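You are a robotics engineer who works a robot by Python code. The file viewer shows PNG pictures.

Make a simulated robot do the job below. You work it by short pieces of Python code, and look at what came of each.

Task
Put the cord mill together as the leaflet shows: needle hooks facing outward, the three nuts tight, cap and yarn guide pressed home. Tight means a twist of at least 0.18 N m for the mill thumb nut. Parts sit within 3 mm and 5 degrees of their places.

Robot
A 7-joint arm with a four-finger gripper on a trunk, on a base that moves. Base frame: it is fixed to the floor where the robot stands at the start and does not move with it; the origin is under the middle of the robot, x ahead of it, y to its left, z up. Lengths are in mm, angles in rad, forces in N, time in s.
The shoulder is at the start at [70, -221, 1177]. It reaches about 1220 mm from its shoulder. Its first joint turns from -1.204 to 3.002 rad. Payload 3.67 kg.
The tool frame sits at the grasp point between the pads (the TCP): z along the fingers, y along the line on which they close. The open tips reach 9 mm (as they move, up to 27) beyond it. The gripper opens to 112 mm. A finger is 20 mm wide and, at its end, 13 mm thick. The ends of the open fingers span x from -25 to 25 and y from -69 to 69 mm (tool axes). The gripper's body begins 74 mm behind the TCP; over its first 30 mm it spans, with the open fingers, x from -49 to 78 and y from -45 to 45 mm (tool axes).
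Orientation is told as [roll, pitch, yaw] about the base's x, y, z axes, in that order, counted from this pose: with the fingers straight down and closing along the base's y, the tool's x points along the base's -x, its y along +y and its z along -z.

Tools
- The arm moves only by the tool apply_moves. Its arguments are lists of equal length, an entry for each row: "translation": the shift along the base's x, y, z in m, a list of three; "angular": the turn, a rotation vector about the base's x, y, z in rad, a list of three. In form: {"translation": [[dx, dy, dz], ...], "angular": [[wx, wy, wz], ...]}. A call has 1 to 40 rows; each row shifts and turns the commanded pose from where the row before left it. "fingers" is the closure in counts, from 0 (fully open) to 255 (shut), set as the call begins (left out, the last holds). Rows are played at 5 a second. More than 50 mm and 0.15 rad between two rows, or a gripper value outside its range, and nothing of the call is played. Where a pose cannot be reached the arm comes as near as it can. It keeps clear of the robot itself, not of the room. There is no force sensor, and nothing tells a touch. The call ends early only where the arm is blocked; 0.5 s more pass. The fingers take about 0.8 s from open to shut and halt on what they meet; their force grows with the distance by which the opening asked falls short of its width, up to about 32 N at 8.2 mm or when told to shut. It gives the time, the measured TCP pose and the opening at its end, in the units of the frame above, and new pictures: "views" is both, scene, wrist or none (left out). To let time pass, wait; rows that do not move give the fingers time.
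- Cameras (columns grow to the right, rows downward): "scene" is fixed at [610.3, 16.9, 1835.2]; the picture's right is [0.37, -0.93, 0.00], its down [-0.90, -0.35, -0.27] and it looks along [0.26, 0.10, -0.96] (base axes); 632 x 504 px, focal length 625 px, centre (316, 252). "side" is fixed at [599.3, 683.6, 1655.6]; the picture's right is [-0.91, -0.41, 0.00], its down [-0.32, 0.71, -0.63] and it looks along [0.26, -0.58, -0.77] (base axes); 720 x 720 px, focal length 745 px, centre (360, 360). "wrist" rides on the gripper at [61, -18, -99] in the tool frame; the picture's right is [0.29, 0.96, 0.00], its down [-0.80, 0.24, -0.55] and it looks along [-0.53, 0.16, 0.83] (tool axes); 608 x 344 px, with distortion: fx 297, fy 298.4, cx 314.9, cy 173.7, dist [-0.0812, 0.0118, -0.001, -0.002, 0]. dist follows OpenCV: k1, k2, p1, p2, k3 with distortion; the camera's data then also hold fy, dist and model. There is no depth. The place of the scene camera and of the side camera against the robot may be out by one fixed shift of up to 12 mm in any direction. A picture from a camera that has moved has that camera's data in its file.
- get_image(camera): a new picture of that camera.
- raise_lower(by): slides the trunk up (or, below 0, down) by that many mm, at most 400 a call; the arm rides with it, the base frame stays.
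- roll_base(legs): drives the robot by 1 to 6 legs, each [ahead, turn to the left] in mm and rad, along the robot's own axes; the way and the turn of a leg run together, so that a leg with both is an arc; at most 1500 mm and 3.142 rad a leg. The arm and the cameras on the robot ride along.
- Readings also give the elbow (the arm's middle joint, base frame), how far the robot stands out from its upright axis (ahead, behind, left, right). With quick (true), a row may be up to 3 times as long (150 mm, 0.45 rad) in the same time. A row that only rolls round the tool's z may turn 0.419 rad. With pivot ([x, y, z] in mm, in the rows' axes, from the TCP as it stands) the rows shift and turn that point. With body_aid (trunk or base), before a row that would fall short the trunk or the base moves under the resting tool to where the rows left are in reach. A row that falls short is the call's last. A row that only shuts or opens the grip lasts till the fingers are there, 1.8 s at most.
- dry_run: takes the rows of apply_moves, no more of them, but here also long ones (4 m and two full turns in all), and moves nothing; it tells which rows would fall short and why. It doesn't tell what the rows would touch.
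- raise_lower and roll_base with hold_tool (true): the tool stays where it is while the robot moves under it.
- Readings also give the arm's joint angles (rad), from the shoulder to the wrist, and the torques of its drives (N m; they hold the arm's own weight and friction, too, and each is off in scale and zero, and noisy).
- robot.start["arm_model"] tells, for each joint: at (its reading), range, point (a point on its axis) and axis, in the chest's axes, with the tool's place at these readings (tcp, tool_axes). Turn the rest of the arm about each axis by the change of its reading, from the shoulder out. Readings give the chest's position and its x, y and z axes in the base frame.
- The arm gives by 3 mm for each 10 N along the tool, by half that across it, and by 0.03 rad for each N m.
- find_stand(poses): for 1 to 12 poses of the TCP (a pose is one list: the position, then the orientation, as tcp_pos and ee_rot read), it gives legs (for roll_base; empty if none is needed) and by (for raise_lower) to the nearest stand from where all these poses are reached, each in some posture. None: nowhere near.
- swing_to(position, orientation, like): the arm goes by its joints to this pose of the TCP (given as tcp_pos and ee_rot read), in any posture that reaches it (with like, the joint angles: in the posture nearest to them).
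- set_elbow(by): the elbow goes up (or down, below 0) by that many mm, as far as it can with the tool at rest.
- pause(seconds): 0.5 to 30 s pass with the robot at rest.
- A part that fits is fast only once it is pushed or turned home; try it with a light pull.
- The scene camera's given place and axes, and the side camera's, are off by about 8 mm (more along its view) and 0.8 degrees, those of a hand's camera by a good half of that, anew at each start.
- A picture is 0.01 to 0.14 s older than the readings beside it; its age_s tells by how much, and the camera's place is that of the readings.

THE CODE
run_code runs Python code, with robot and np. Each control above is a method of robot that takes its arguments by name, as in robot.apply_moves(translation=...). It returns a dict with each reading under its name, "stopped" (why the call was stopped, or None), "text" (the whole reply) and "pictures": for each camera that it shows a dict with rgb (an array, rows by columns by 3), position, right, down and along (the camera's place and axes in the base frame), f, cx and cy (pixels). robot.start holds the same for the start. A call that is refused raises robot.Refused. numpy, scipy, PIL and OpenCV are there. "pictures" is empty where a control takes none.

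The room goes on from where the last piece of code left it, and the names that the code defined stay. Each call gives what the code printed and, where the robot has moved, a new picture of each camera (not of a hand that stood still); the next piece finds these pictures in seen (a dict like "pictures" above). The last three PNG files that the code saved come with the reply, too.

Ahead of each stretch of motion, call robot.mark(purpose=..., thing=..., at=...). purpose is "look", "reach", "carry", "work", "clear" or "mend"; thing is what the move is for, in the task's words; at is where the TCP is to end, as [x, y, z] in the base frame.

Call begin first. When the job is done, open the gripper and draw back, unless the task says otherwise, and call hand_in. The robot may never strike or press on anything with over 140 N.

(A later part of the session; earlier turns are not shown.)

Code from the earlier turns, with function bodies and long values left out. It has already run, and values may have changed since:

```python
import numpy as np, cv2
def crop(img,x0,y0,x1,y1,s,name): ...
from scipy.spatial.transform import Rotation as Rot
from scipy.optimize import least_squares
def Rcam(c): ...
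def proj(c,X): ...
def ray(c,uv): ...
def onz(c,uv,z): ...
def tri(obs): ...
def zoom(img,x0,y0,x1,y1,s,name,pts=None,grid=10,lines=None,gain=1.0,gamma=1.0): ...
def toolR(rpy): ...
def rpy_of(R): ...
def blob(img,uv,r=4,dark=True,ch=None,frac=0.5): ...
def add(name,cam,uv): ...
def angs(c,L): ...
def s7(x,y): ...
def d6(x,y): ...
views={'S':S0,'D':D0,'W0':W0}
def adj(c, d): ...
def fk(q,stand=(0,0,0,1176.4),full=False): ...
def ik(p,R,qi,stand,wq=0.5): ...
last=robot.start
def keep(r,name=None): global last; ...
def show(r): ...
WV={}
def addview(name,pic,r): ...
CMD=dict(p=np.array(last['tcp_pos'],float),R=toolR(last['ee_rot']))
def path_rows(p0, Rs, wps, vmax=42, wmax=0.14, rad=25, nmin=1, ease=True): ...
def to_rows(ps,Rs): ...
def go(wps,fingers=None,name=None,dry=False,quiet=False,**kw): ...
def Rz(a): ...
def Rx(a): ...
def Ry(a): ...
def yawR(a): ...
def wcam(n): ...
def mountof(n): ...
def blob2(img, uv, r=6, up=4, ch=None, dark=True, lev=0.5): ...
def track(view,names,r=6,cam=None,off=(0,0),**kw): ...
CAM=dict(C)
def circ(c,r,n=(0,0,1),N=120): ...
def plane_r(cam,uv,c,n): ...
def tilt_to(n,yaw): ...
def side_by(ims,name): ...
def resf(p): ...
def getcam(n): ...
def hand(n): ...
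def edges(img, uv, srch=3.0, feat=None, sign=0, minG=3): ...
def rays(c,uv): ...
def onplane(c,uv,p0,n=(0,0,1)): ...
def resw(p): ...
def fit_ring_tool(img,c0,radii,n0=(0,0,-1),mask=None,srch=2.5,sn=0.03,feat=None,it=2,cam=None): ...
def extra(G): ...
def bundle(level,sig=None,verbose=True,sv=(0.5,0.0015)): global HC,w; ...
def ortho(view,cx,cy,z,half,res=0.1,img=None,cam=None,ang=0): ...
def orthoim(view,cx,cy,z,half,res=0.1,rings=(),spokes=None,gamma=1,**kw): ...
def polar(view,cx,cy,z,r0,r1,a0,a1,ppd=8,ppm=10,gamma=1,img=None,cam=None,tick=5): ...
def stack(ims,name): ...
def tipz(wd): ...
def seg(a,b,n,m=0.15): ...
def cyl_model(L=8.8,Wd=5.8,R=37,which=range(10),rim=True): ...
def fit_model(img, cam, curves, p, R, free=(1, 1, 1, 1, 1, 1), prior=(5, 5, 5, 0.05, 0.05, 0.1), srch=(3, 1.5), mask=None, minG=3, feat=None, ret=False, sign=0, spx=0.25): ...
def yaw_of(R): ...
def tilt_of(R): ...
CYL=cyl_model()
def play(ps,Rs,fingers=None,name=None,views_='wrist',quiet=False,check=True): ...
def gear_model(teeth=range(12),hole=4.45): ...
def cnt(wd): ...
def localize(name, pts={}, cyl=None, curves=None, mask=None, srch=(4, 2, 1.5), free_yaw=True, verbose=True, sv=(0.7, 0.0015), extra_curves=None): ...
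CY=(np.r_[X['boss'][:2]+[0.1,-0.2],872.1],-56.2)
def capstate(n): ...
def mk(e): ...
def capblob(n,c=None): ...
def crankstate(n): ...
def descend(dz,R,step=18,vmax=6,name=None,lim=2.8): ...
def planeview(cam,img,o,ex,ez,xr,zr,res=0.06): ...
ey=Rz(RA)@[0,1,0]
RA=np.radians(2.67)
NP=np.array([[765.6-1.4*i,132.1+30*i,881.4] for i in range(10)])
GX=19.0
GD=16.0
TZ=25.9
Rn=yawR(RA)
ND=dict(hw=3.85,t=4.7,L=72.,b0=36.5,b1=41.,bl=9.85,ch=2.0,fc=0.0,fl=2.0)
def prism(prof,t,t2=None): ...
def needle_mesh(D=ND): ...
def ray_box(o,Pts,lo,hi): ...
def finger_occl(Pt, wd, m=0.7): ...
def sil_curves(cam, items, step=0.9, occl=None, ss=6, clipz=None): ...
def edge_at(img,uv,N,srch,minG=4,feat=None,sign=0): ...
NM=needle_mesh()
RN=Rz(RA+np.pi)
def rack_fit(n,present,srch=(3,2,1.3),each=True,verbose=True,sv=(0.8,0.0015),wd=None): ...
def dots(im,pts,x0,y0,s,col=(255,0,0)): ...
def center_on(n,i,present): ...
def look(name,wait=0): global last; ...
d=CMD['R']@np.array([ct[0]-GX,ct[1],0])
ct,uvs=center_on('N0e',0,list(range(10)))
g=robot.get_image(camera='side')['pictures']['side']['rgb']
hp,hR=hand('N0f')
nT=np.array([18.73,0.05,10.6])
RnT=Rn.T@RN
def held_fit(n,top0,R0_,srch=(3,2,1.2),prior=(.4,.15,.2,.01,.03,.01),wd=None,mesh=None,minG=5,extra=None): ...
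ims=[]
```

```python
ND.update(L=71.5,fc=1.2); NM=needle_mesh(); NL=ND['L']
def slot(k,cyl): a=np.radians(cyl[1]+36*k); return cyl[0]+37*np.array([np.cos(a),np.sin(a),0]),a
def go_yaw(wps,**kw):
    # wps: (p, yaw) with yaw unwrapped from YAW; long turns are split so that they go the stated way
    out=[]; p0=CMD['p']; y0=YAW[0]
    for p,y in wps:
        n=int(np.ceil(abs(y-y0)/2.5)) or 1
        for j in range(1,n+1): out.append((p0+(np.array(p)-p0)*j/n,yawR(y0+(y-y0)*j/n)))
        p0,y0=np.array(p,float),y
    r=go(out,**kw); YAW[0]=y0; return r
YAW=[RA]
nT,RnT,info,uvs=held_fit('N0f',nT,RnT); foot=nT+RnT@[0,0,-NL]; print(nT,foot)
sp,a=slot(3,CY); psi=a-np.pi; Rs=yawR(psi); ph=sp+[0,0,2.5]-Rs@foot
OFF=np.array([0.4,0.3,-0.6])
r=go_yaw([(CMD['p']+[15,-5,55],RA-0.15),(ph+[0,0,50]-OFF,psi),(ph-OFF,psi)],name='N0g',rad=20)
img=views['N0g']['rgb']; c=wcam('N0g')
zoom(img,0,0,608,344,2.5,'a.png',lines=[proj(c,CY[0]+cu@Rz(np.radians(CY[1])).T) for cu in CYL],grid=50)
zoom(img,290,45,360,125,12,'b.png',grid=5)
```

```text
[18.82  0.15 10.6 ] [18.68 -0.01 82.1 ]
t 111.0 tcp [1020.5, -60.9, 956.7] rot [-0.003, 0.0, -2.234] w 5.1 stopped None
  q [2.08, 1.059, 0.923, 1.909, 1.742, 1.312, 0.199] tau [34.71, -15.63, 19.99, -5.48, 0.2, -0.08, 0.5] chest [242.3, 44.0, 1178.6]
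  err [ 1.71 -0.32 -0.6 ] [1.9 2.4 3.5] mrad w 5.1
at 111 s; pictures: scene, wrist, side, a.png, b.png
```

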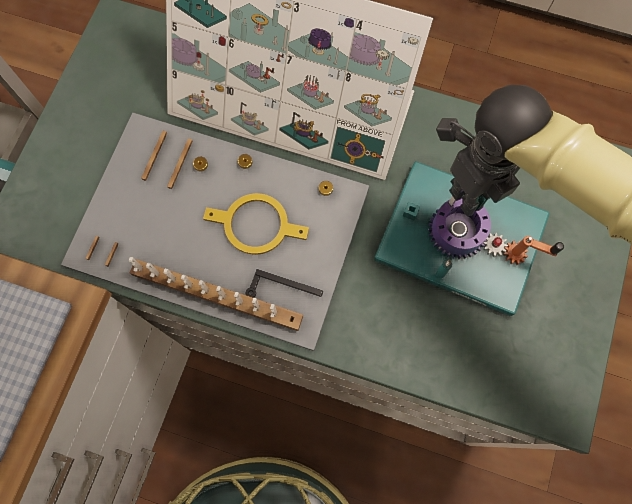

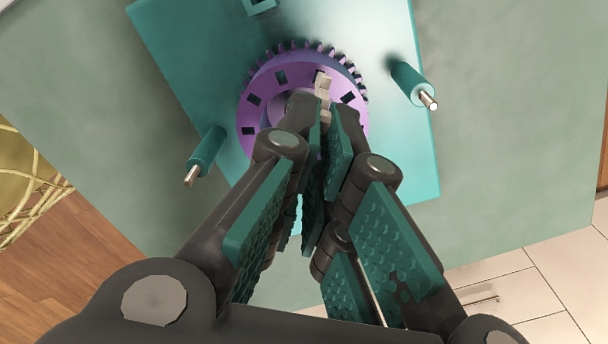

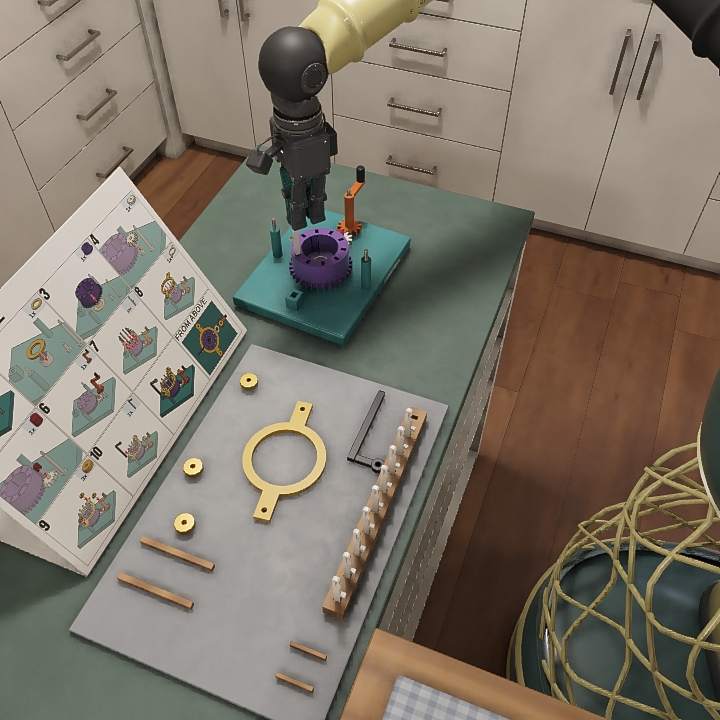

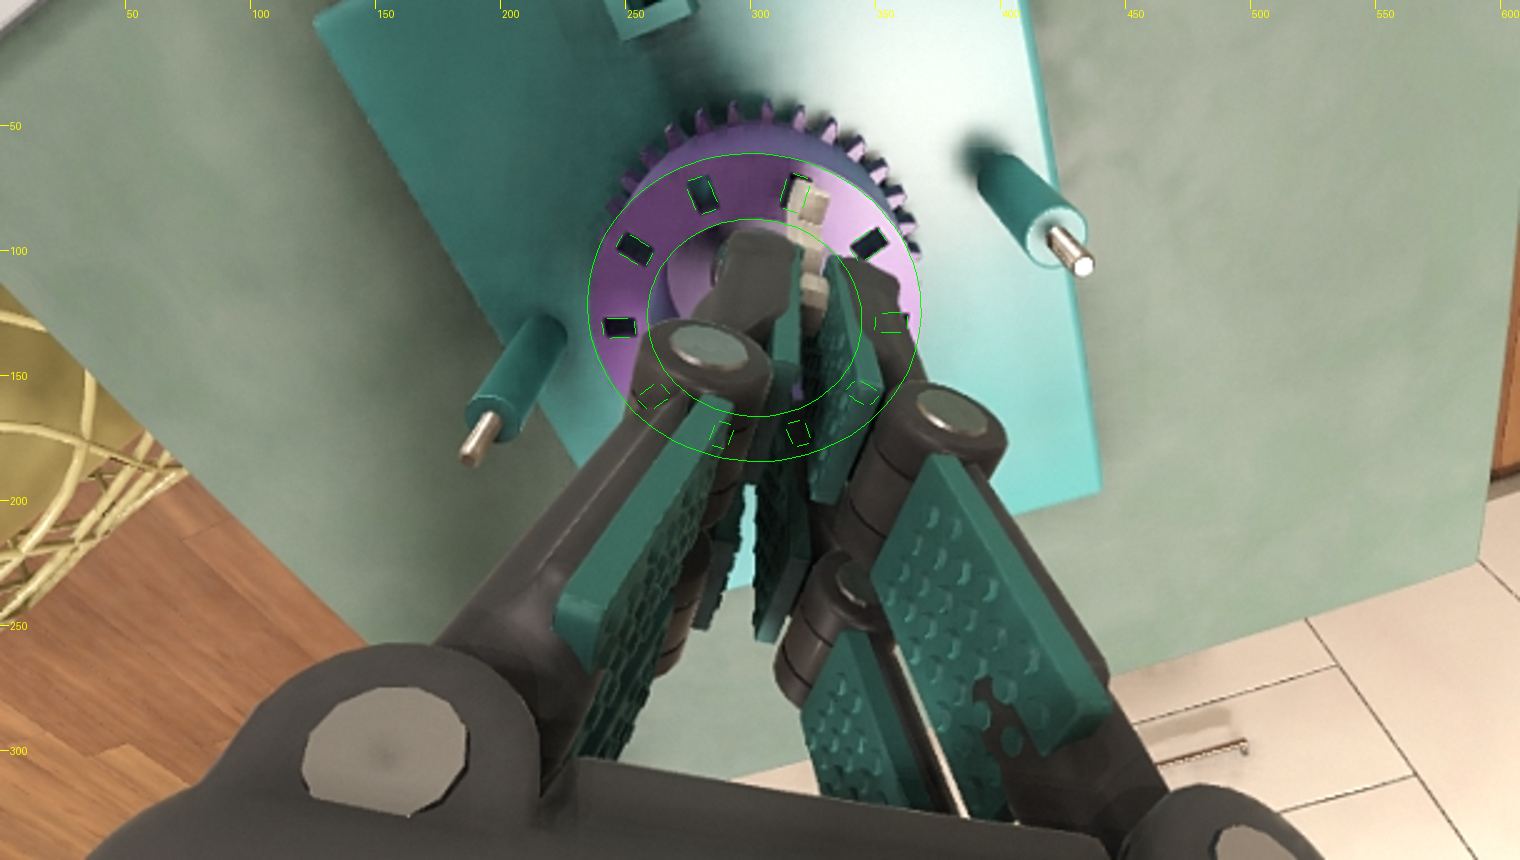

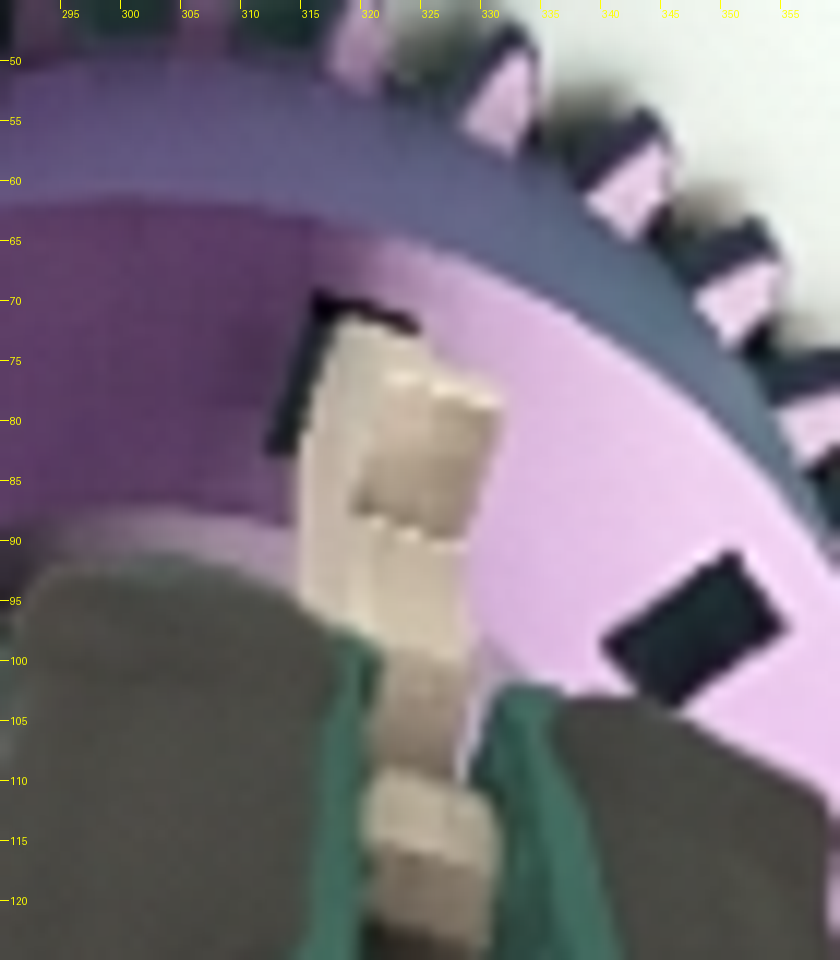

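```python
PLACED=[]   # slots that hold a needle
def cyl_loc(n,cyl,held=None,srch=(5,2.5,1.5),sv=(0.8,0.0015),verbose=True,free=(.25,.05)):
    c0=wcam(n); img=views[n]['rgb']; wd=WV[n]['w']; x=np.zeros(9)
    def cylpts(x,cu): return cyl[0]+[x[7],x[8],0]+cu@Rz(np.radians(cyl[1])+x[6]).T
    M0=np.concatenate(CYL); T0=np.concatenate([np.gradient(cu,axis=0) for cu in CYL])
    for sr in srch:
        CAM[n]=c=adj(c0,x[:6]); hp,hR=hand(n)
        mask=np.zeros((344*2,608*2),np.uint8); items=[]
        for k in PLACED:
            sp,a=slot(k,cyl); items.append((NM,sp+[0,0,NL-30],Rz(a)))
        if held is not None: items.append((NM,hp+hR@held[0],hR@held[1]))
        for pcs,p,R in items:
            for P_,E_ in pcs:
                W_=p+P_@R.T; W_[:,2]=np.maximum(W_[:,2],cyl[0][2]); q=(W_-c['position'])@Rcam(c).T
                if q[:,2].min()<15 or (np.hypot(q[:,0],q[:,1])/q[:,2]).max()>1.8: continue
                cv2.fillConvexPoly(mask,cv2.convexHull(np.round(proj(c,W_)*2).astype(np.int32)),1)
        mask=cv2.dilate(mask,np.ones((9,9),np.uint8))
        W_=cylpts(x,M0); uv=proj(c,W_); t=proj(c,cylpts(x,M0+0.01*T0))-uv; t/=np.linalg.norm(t,axis=1)[:,None]; N=np.c_[t[:,1],-t[:,0]]
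        q=(W_-c['position'])@Rcam(c).T; ok=(q[:,2]>20)&(np.hypot(q[:,0],q[:,1])/q[:,2]<1.5)&(uv[:,0]>4)&(uv[:,0]<604)&(uv[:,1]>4)&(uv[:,1]<340)
        ii=np.clip((uv*2).astype(int),0,[1215,687]); ok&=mask[ii[:,1],ii[:,0]]==0; ok&=~finger_occl((W_-hp)@hR,wd,1.5)
        e,ok2=edge_at(img,uv[ok],N[ok],sr,minG=3); M,N,e=M0[ok][ok2],N[ok][ok2],e[ok2]
        def res(y):
            z=((proj(adj(c0,y[:6]),cylpts(y,M))-e)*N).sum(1)/0.25
            return np.r_[y[:3]/sv[0],y[3:6]/sv[1],y[6]/free[1],y[7:]/free[0],0.6*np.sign(z)*np.sqrt(np.log1p(z*z))]
        x=least_squares(res,x,x_scale=np.r_[1,1,1,.005,.005,.005,.02,1,1]).x
    CAM[n]=c=adj(c0,x[:6]); out=(cyl[0]+[x[7],x[8],0],cyl[1]+np.degrees(x[6])); z=np.abs(((proj(c,cylpts(x,M))-e)*N).sum(1))
    info=(len(z),round(float(np.median(z)),2),round(float((z<.5).mean()),2))
    if verbose: print(n,'dcam',x[:3],'cyl',out[0],round(out[1],2),info)
    return out,info,proj(c,cylpts(x,M))
def foot_err(n,k,cyl,held,refit=True,pic=None,**kw):
    if refit: p_,R_,inf,uv2=held_fit(n,*held,prior=(.2,.1,.1,.005,.01,.005))
    else: p_,R_=held; inf=None; uv2=np.zeros((0,2))
    o,info,uvs=cyl_loc(n,cyl,(p_,R_),**kw); hp,hR=hand(n); f=hp+hR@(p_+R_@[0,0,-NL]); sp,a=slot(k,o); e=f-sp
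    dy=(yaw_of(hR@R_)-np.degrees(a)+180)%360-180
    print('   foot in hand',p_+R_@[0,0,-NL],inf,'| foot-slot (rad,tan,z)',Rz(-a)@e,'yaw',round(dy,2),'lean',tilt_of(hR@R_),'hand-cmd',hp-WV[n]['cmd'][0])
    if pic: dots(dots(zoom(views[n]['rgb'],235,10,415,150,7,None,grid=10),uvs,235,10,7),uv2,235,10,7,(0,255,0)).save(pic)
    return e,o,(p_,R_),info
e,o,held,info=foot_err('N0g',3,CY,(nT,RnT),pic='a.png')
```

```text
N0g dcam [-0.27  0.13 -0.4 ] cyl [1007.88  -74.69  872.1 ] -56.31 (119, 0.1, 0.96)
   foot in hand [18.74 -0.11 82.08] (181, -0.01, 0.9) | foot-slot (rad,tan,z) [ 0.58 -0.76  1.83] yaw 0.32 lean [ 0.26 -0.11] hand-cmd [ 1.59  0.19 -1.26]
at 111 s; pictures: a.png
```

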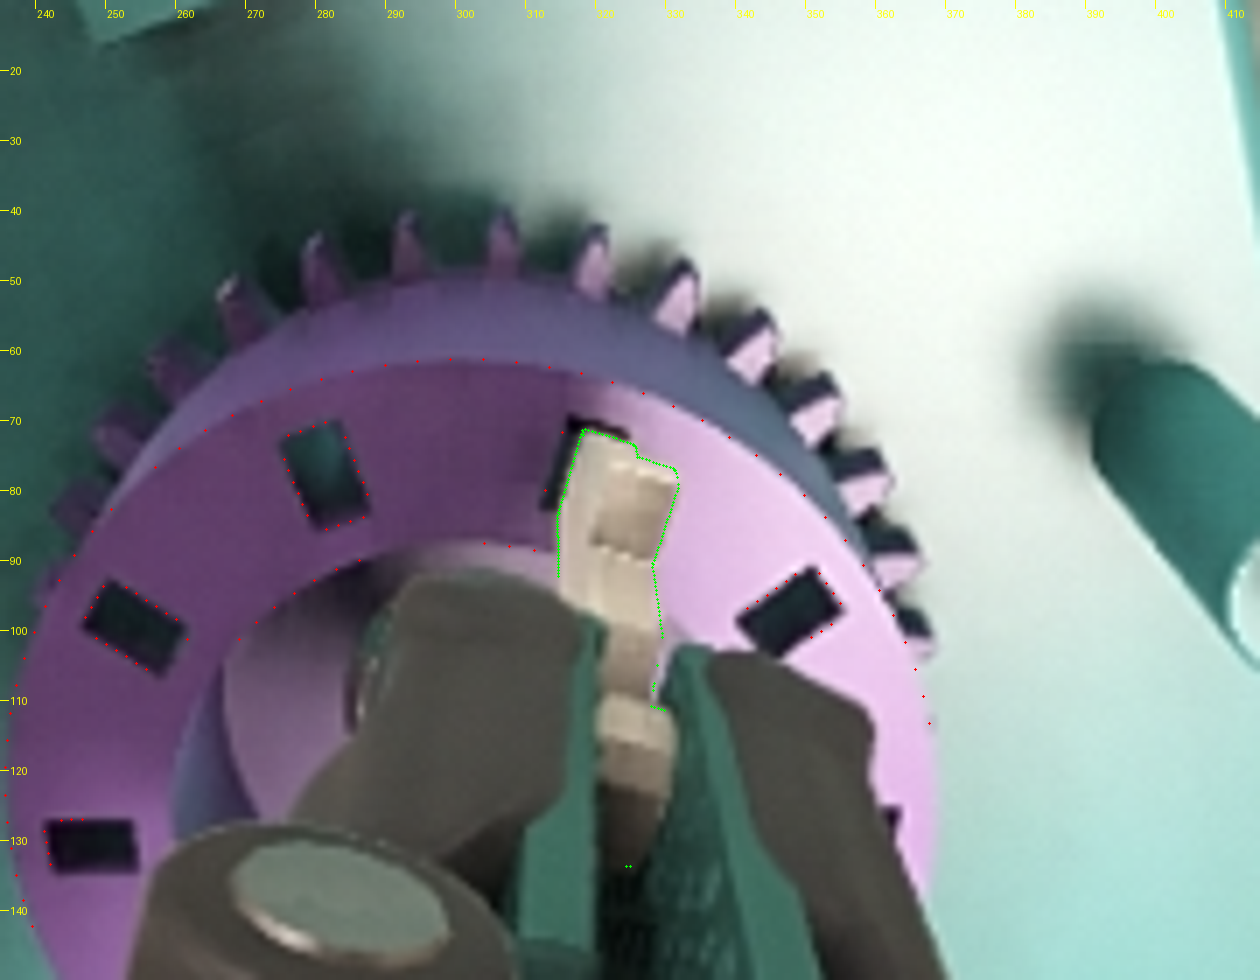

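```python
p=CMD['p']-np.r_[e[:2],0]
r=play([p+[0,0,-0.6],p+[0,0,-e[2]-1],p+[0,0,-e[2]-4]],[Rs]*3,name='N0h',quiet=True)
e,o,held,info=foot_err('N0h',3,CY,held,pic='a.png',refit=False)
zoom(views['N0h']['rgb'],290,45,360,125,12,'b.png',grid=5)
```

```text
err [ 1.56  0.56 -0.87] [0.3 3.6 3.5] mrad w 5.1
N0h dcam [-0.37 -0.92  0.11] cyl [1007.86  -74.74  872.1 ] -56.35 (108, 0.11, 0.97)
   foot in hand [18.74 -0.11 82.08] None | foot-slot (rad,tan,z) [ 0.4   0.1  -3.19] yaw 0.32 lean [ 0.31 -0.15] hand-cmd [ 1.83  0.45 -0.46]
at 112 s; pictures: scene, wrist, side, a.png, b.png
```

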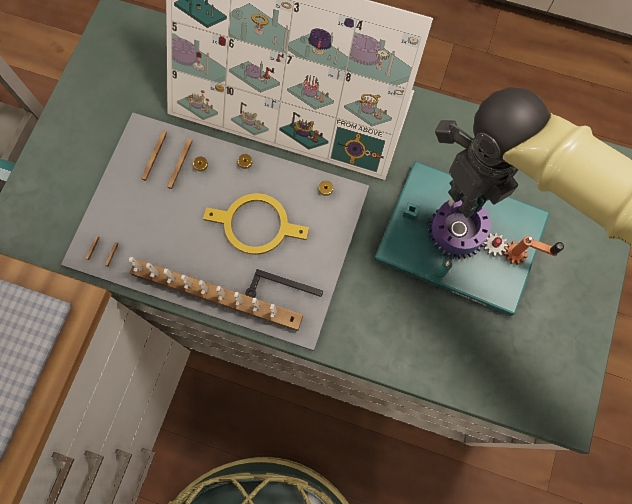

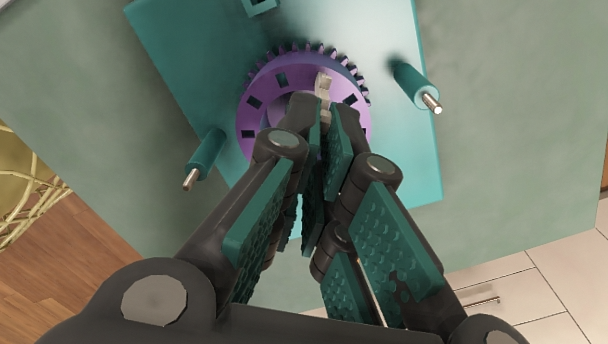

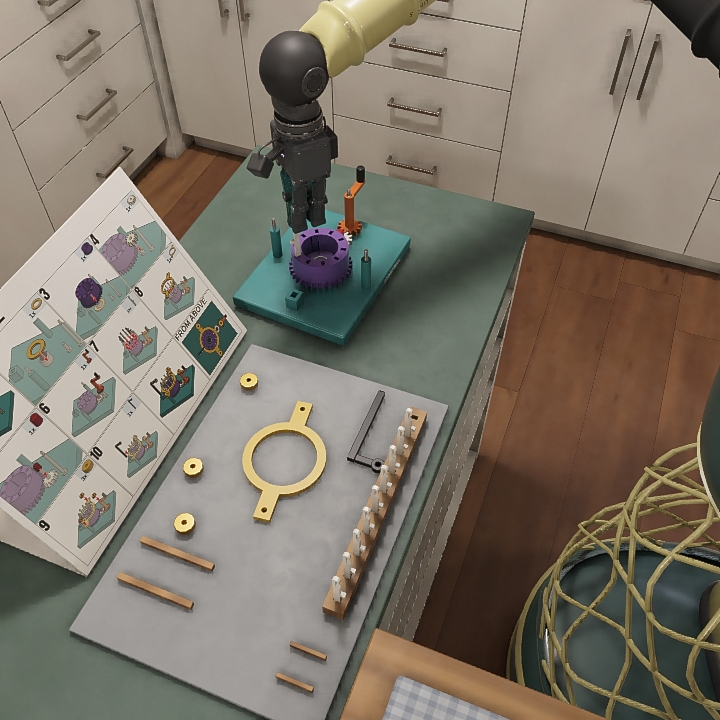

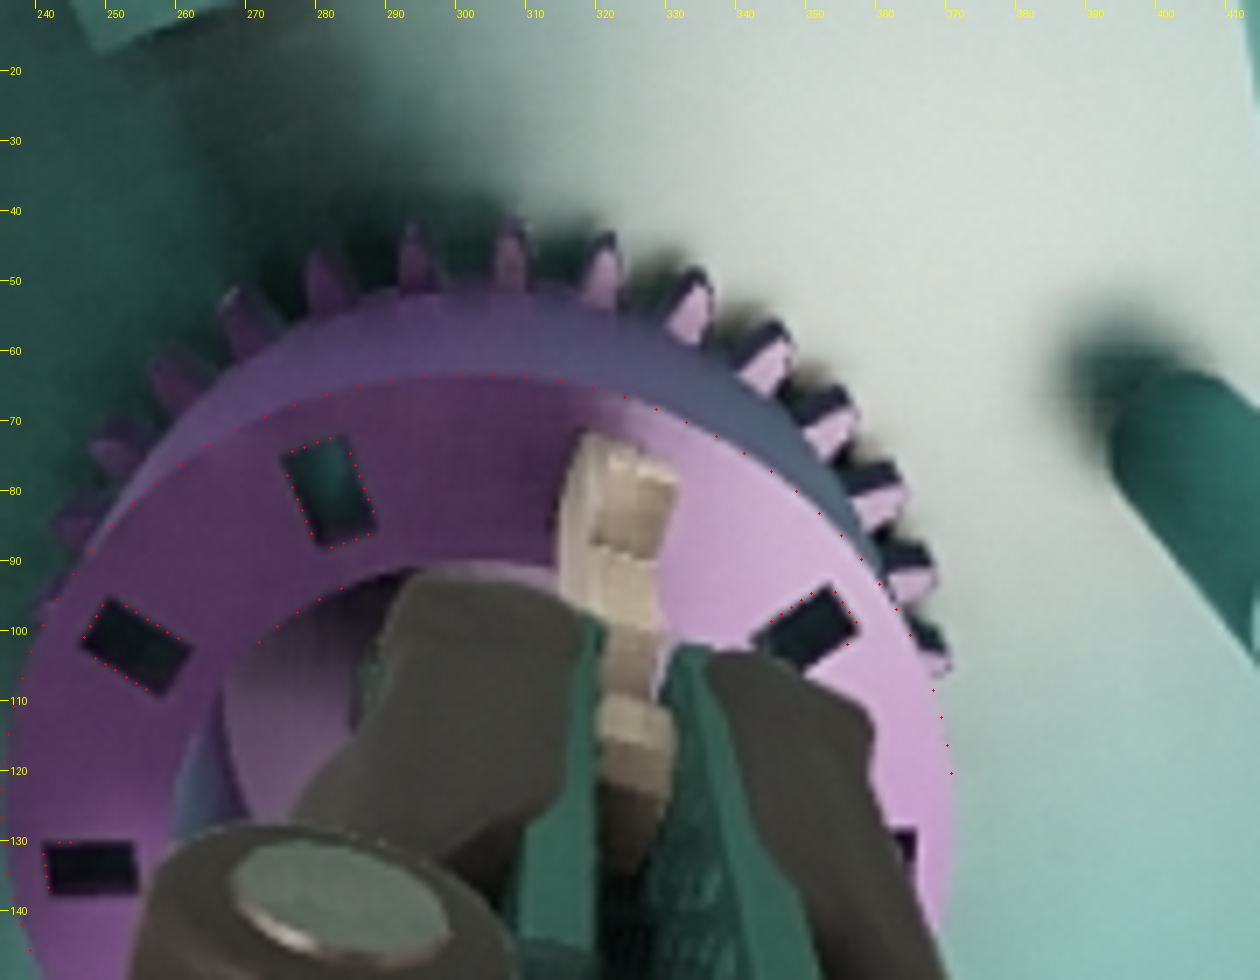

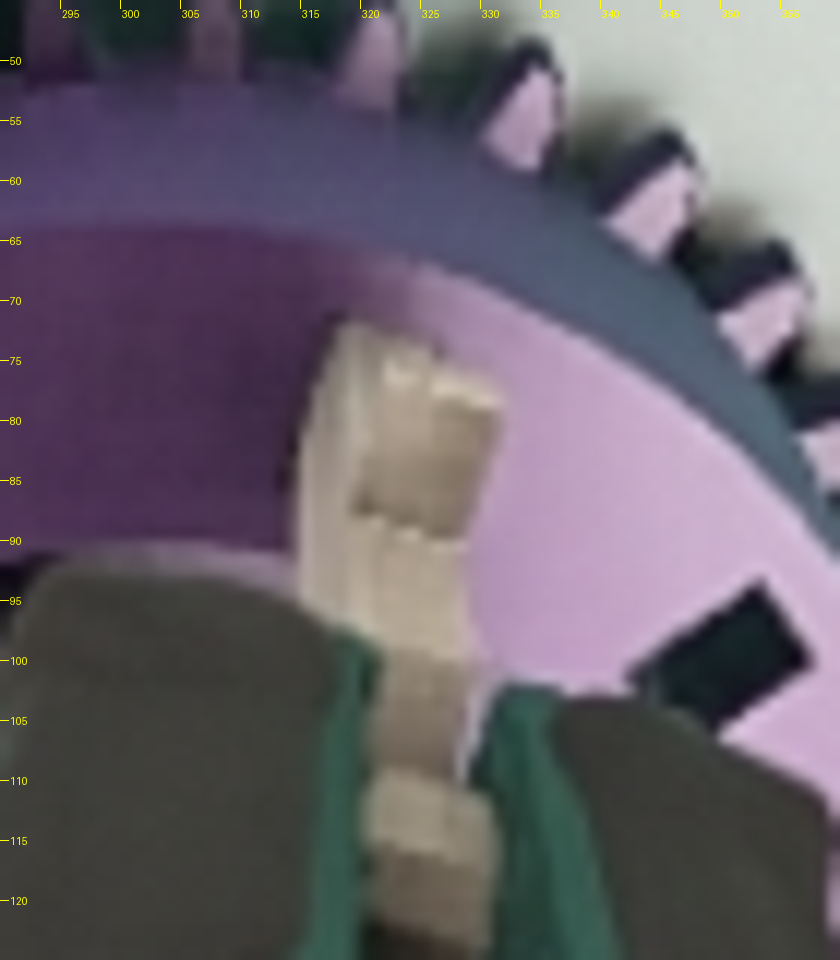

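```python
CMD_=CMD['p']-np.r_[e[:2],0]*0.7
r=go([(CMD_+[0,0,-6],Rs)],vmax=4,quiet=True,name='N0i'); e,o,held,info=foot_err('N0i',3,CY,held,refit=False)
if e[2]<-7.5:
    r=go([(CMD['p']+[0,0,-28.5-e[2]],Rs)],vmax=6,quiet=True,name='N0j'); e,o,held,info=foot_err('N0j',3,CY,held,refit=False,pic='a.png')
```

```text
err [-0.22  0.42  0.03] [1.9 2.4 3.5] mrad w 5.1
N0i dcam [-0.01 -0.04 -0.05] cyl [1007.85  -74.67  872.1 ] -55.79 (105, 0.1, 0.96)
   foot in hand [18.74 -0.11 82.08] None | foot-slot (rad,tan,z) [-0.16 -0.1  -8.99] yaw -0.14 lean [ 0.33 -0.17] hand-cmd [ 1.52  0.38 -0.26]
  err [0.28 0.52 0.23] [1.9 2.4 3.5] mrad w 5.1
N0j dcam [ 0.09 -0.28 -0.67] cyl [1007.83  -74.72  872.1 ] -56.26 (86, 0.1, 0.98)
   foot in hand [18.74 -0.11 82.08] None | foot-slot (rad,tan,z) [  0.05   0.27 -29.03] yaw 0.26 lean [ 0.33 -0.2 ] hand-cmd [ 1.54  0.52 -0.79]
at 114 s; pictures: scene, wrist, side, a.png
```

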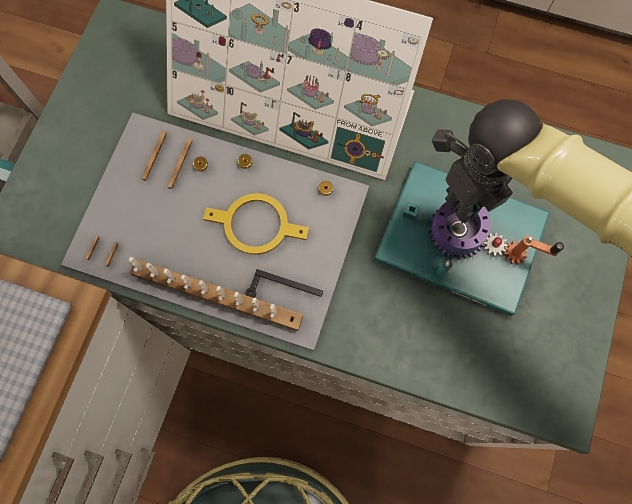

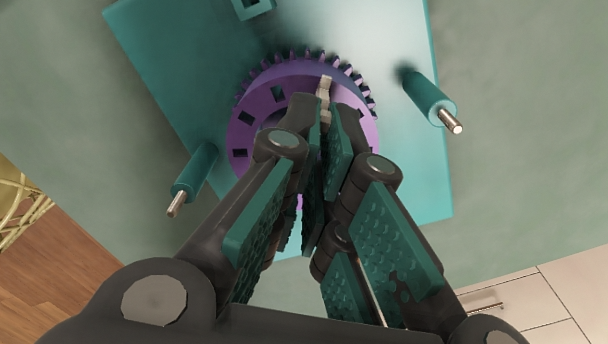

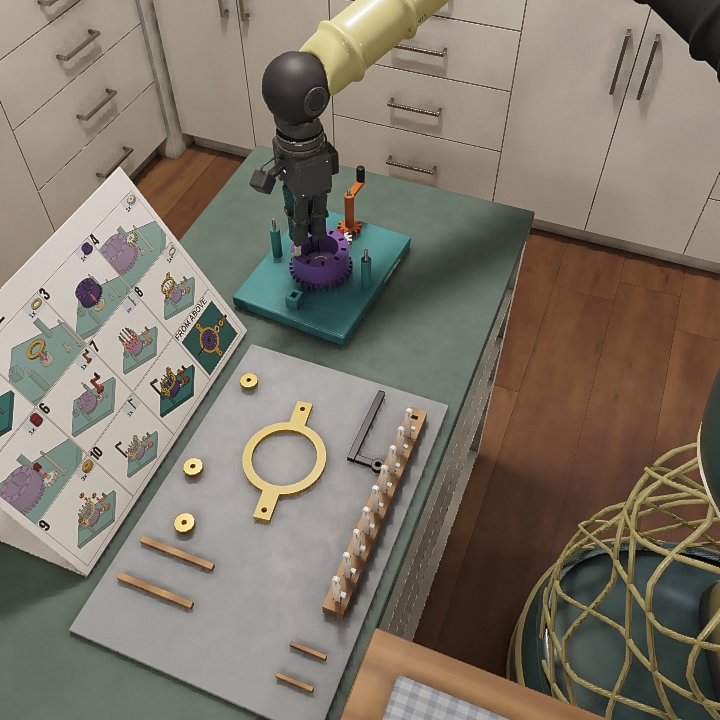

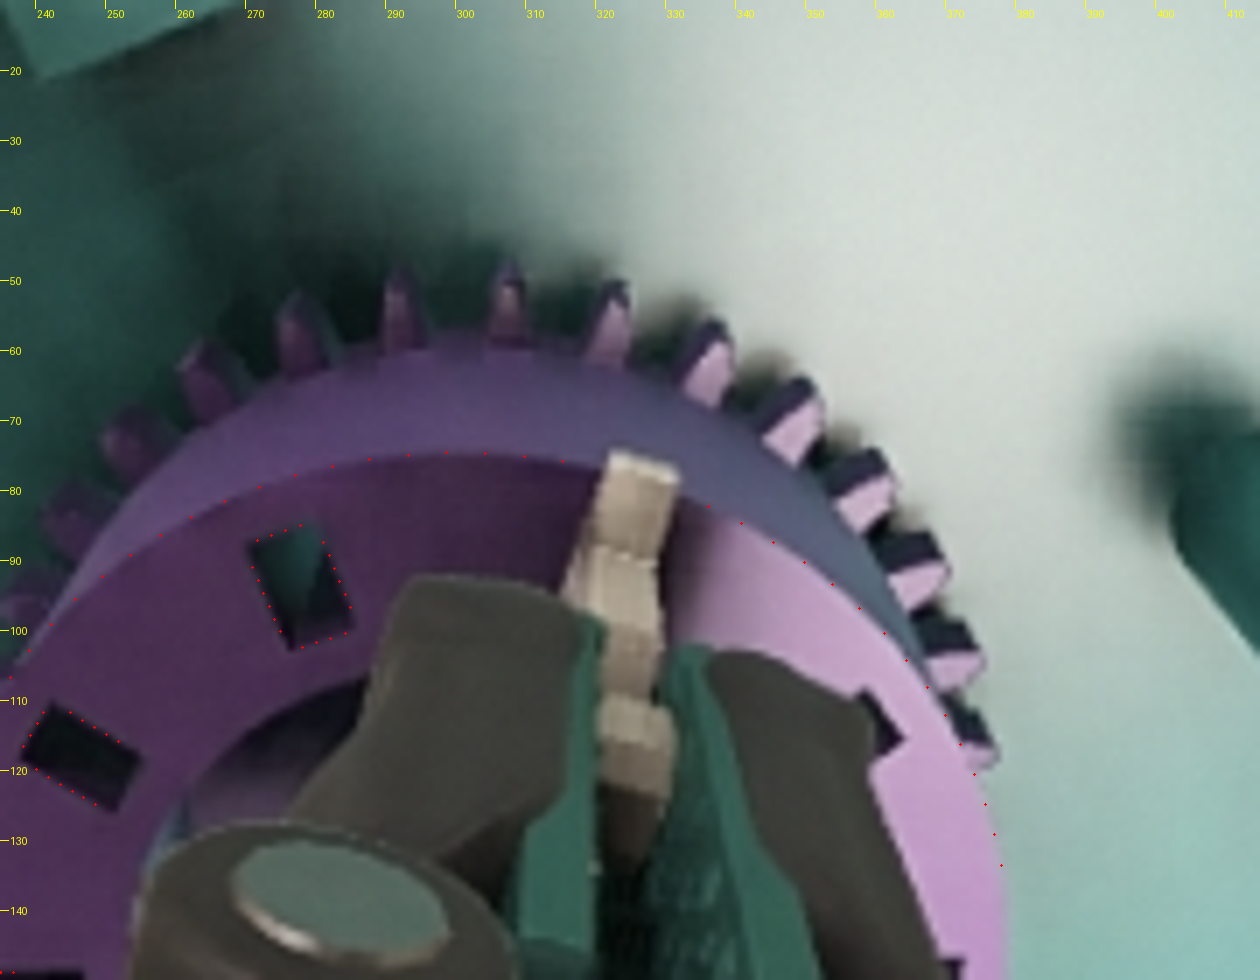

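```python
def seat_check(n,k,cyl,pic=None):
    o,info,_=cyl_loc(n,cyl,verbose=False); c=CAM[n]; hp,hR=hand(n); sp,a=slot(k,o); img=views[n]['rgb']; x=np.zeros(3)
    def pts(x,M):
        M2=M@Rz(a).T; return sp+[0,0,NL-30+x[2]]+M2+np.c_[np.outer(1+M[:,2]/56,x[:2]),np.zeros(len(M))]
    for sr in(3,2,1.2):
        (M,N),=sil_curves(c,[(NM,sp+[0.7*x[0],0.7*x[1],NL-30+x[2]],Rz(a))],step=0.6,occl=lambda W_:finger_occl((W_-hp)@hR,WV[n]['w'],1.0),clipz=o[0][2]-4)
        e,ok=edge_at(img,proj(c,pts(x,M)),N,sr); M,N,e=M[ok],N[ok],e[ok]
        def res(y):
            z=((proj(c,pts(y,M))-e)*N).sum(1)/0.3; return np.r_[0.6*np.sign(z)*np.sqrt(np.log1p(z*z)),y/[.7,.7,3]]
        s=least_squares(res,x); x=s.x
    z=((proj(c,pts(x,M))-e)*N).sum(1); print('   seat slot',k,'top z',round(sp[2]+NL-30+x[2],2),'lean',x[:2],len(z),round(float((np.abs(z)<.5).mean()),2),'cyl yaw',round(o[1],2))
    if pic: dots(zoom(img,235,10,415,150,7,None,grid=10),proj(c,pts(x,M)),235,10,7).save(pic)
    return o,x
def release(k,name,pic=None,wd=12):
    global CY
    robot.mark(purpose='clear',thing='needle',at=(CMD['p']+[0,0,30]).tolist())
    go([(CMD['p'],CMD['R'])],fingers=cnt(wd),quiet=True)
    go([(CMD['p']+[0,0,26],CMD['R'])],name=name,quiet=True,vmax=20)
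    PLACED.append(k); o,x=seat_check(name,k,CY,pic); CY=(CY[0],o[1]); return x
def reach_needle(i,opt,name,off=np.array([0.3,-0.5,-1.2])):
    psi=RA if opt==2 else RA-np.pi; R=yawR(psi); ptc=NP[i]-R@[GX,0,TZ-GD]
    robot.mark(purpose='reach',thing='needle',at=ptc.tolist())
    p0=CMD['p']; dirn=(ptc-p0)[:2]; dirn/=np.linalg.norm(dirn)
    go_yaw([(np.r_[p0[:2]+dirn*25,max(p0[2],962)],YAW[0]+(psi-YAW[0])*0.08),(ptc+[0,0,48]-off,psi),(ptc-off,psi)],fingers=cnt(16),name=name,rad=18,quiet=True)
    return center_on(name,i,list(range(i,10)))
x_=release(3,'N0k','a.png')
ct,uvs=reach_needle(1,1,'N1a')
dots(zoom(views['N1a']['rgb'],0,0,400,190,3.8,None,grid=20),uvs,0,0,3.8).save('b.png')
```

```text
err [-0.12  0.02  0.23] [1.9 2.4 3.5] mrad w 12.1
  err [-0.62  1.12  0.23] [1.9 2.4 3.5] mrad w 12.1
   seat slot 3 top z 913.25 lean [-0.12 -0.57] 163 0.83 cyl yaw -56.33
  err [-1.22  1.89  0.  ] [-1.1  2.9  3. ] mrad w 15.8
N1a dcam [ 0.91 -0.41  0.51] [0.6  0.56 0.86] n 851 bias -0.11 inl 0.87 leans {1: [0.0, 0.0], 2: [-0.0, 0.1], 3: [-0.3, 0.1], 4: [-0.2, 0.1], 5: [-0.1, 0.2], 6: [-0.0, -0.1]}
   needle in tool [19.63  1.25 10.53] hand-cmd [-0.36  0.68 -0.54]
at 119 s; pictures: scene, wrist, side, a.png, b.png
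```

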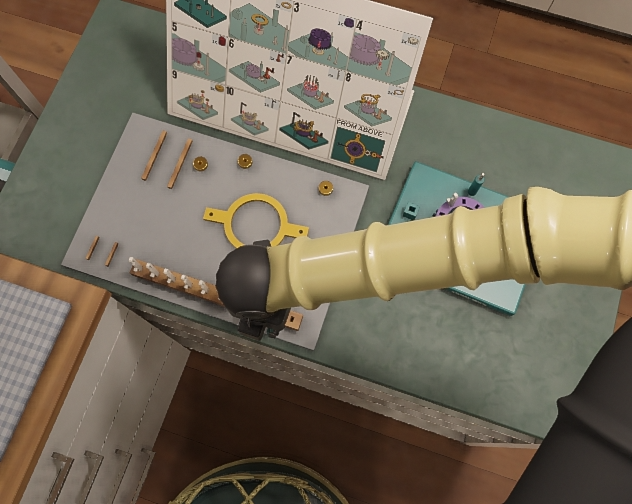

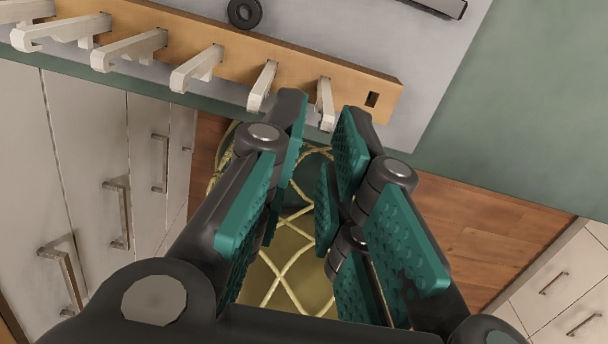

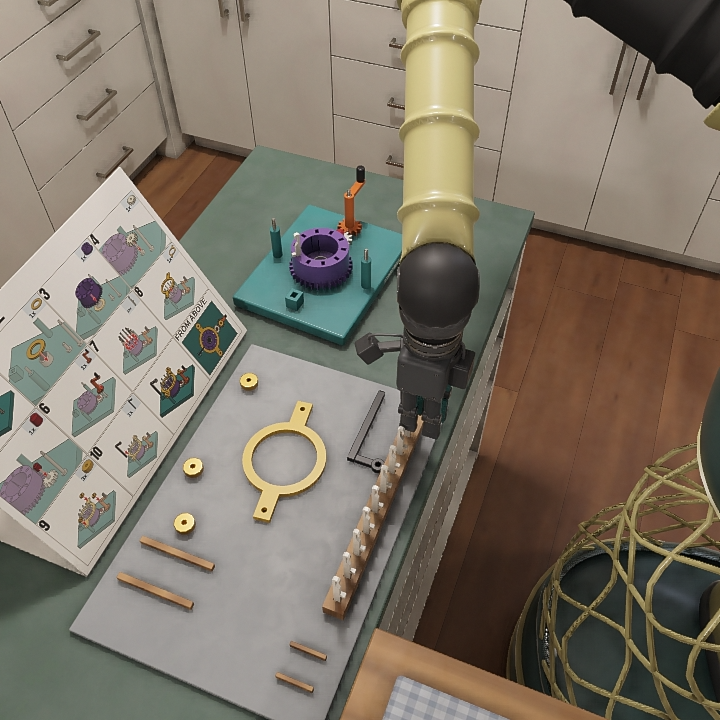

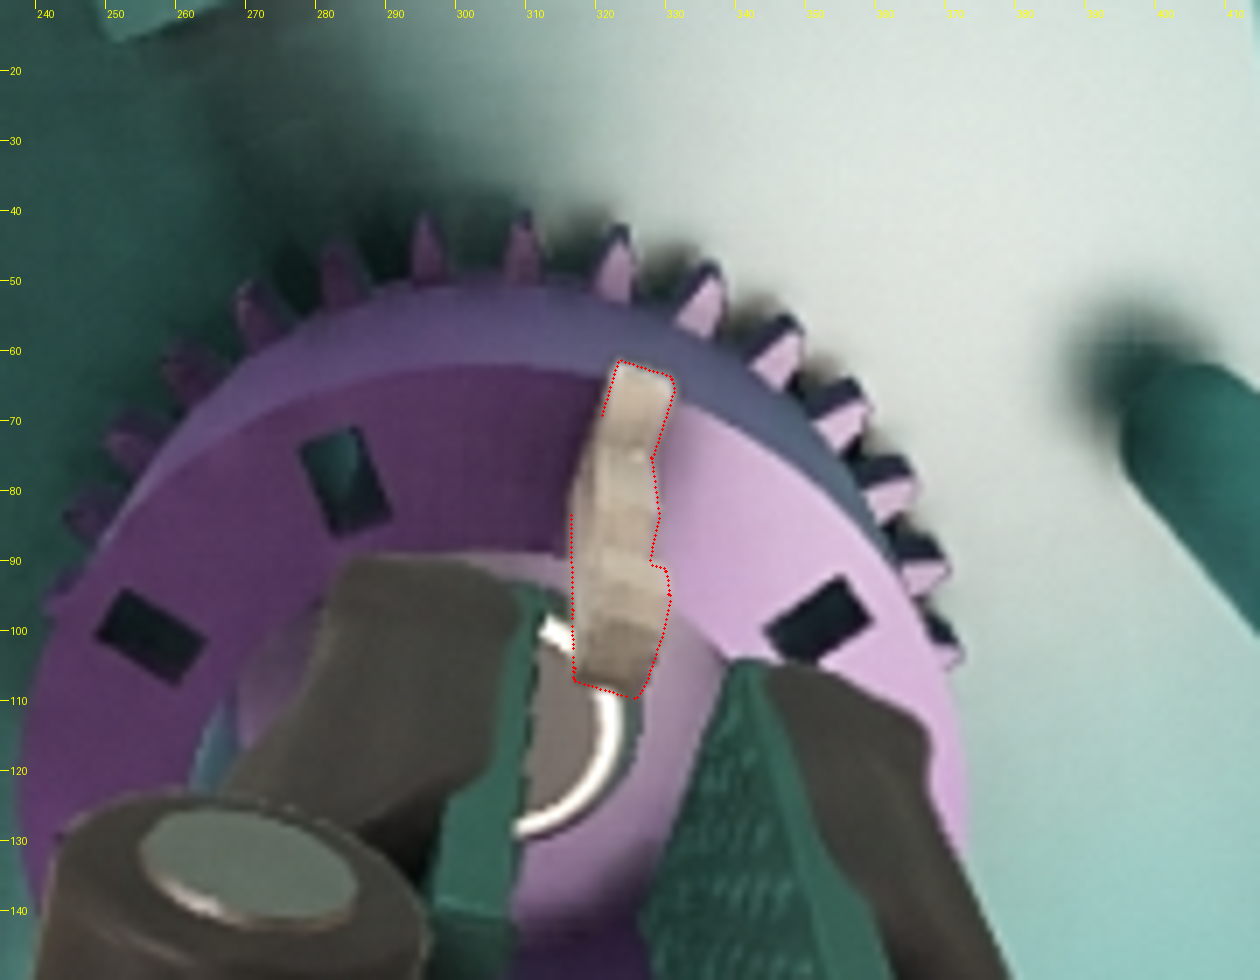

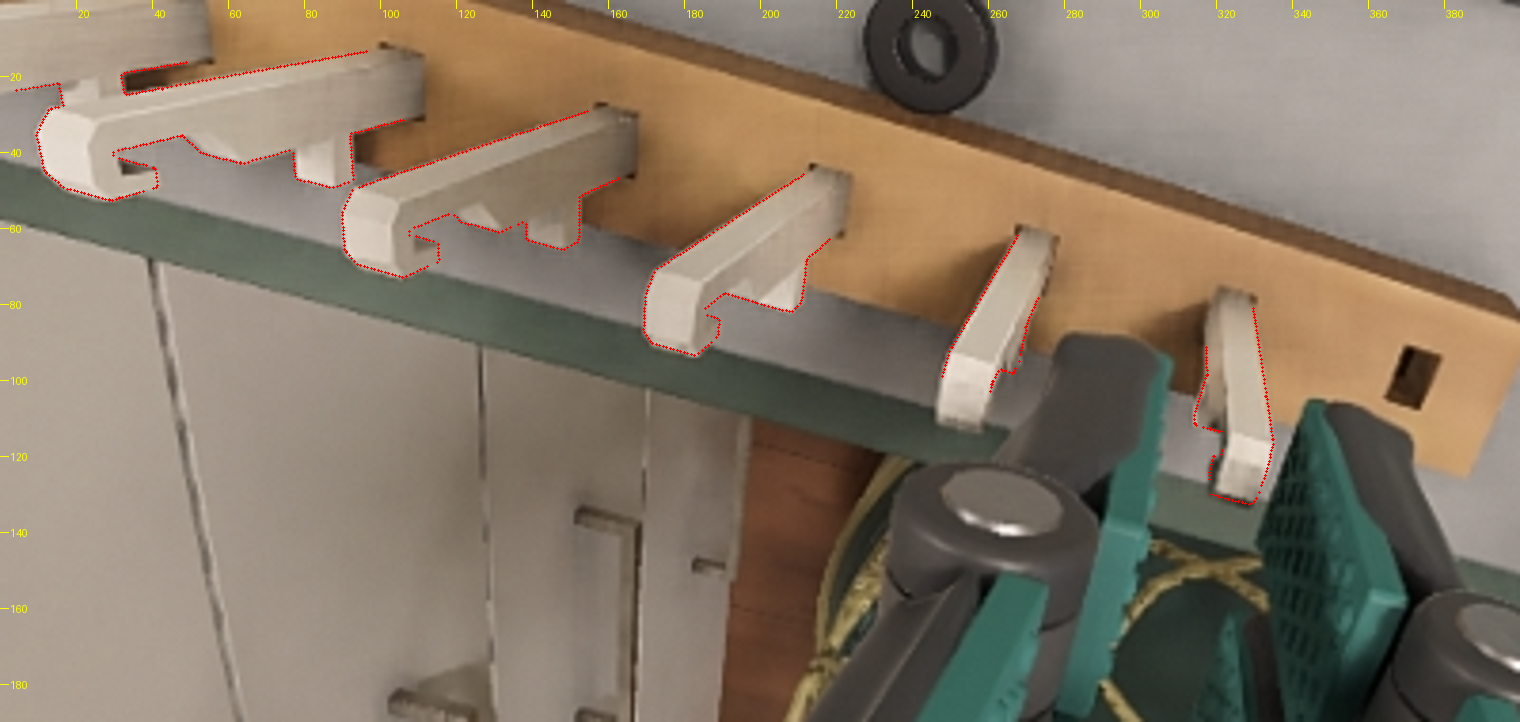

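```python
def grip_needle(i,name,ct,gx=20.0):
    R=CMD['R']
    for it in range(3):
        if abs(ct[1])<0.45 and abs(ct[0]-gx)<1.2 and abs(ct[2]-(TZ-GD))<2: break
        go([(CMD['p']+R@np.array([ct[0]-gx,ct[1],0 if abs(ct[2]-(TZ-GD))<1.5 else ct[2]-(TZ-GD)]),R)],name=name+'c%d'%it,quiet=True)
        ct,_=center_on(name+'c%d'%it,i,list(range(i,10)))
        if abs(ct[1])<0.7: break
    go([(CMD['p'],R)],fingers=255,name=name+'g',quiet=True)
    assert 4<last['grip_width']<6.2,last['grip_width']
    ct2,_=center_on(name+'g',i,list(range(i,10)))
    return np.array([ct2[0],0.1,ct2[2]]),R.T@RN
held=grip_needle(1,'N1',ct)
robot.mark(purpose='carry',thing='needle',at=[1062,-59,925])
r=go([(CMD['p']+[0,0,24],CMD['R'])],vmax=10,name='N1l',quiet=True)
p_,R_,info,uvs=held_fit('N1l',*held); print(p_,p_+R_@[0,0,-NL],info); held=(p_,R_)
wd=5.1; tz=tipz(wd); L=[proj(HC,np.array([(25,s*wd/2,tz),(25,s*(wd/2+13),tz),(25,s*(wd/2+13),tz-16),(25,s*wd/2,tz-16)])) for s in(1,-1)]
dots(zoom(views['N1l']['rgb'],265,55,385,165,9,None,grid=10,lines=L,gamma=.7),uvs,265,55,9).save('a.png')
```

```text
err [-0.01  1.06  0.6 ] [-1.1  2.9  3. ] mrad w 15.8
N1c0 dcam [0.55 0.38 0.53] [0.29 1.37 0.86] n 838 bias -0.15 inl 0.89 leans {1: [-0.0, 0.0], 2: [0.0, 0.3], 3: [-0.1, 0.2], 4: [-0.0, 0.2], 5: [-0.0, 0.2], 6: [-0.1, -0.2]}
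   needle in tool [19.25  0.17 10.98] hand-cmd [ 0.36  0.85 -0.04]
  err [0.19 0.86 0.4 ] [-1.1  2.9  3. ] mrad w 5.3
N1g dcam [0.44 0.17 0.75] [0.42 1.96 0.68] n 789 bias -0.11 inl 0.91 leans {1: [-0.0, -0.0], 2: [-0.2, 0.4], 3: [-0.1, 0.3], 4: [-0.0, 0.2], 5: [-0.0, 0.2], 6: [-0.1, -0.2]}
   needle in tool [19.04  0.2  10.5 ] hand-cmd [ 0.6   0.83 -0.52]
  err [-1.51  0.36 -0.3 ] [0.9 3.  3. ] mrad w 5.3
[19.4   0.22 10.48] [19.43 -0.12 81.98] (169, -0.07, 0.96)
at 121 s; pictures: scene, wrist, side, a.png
```

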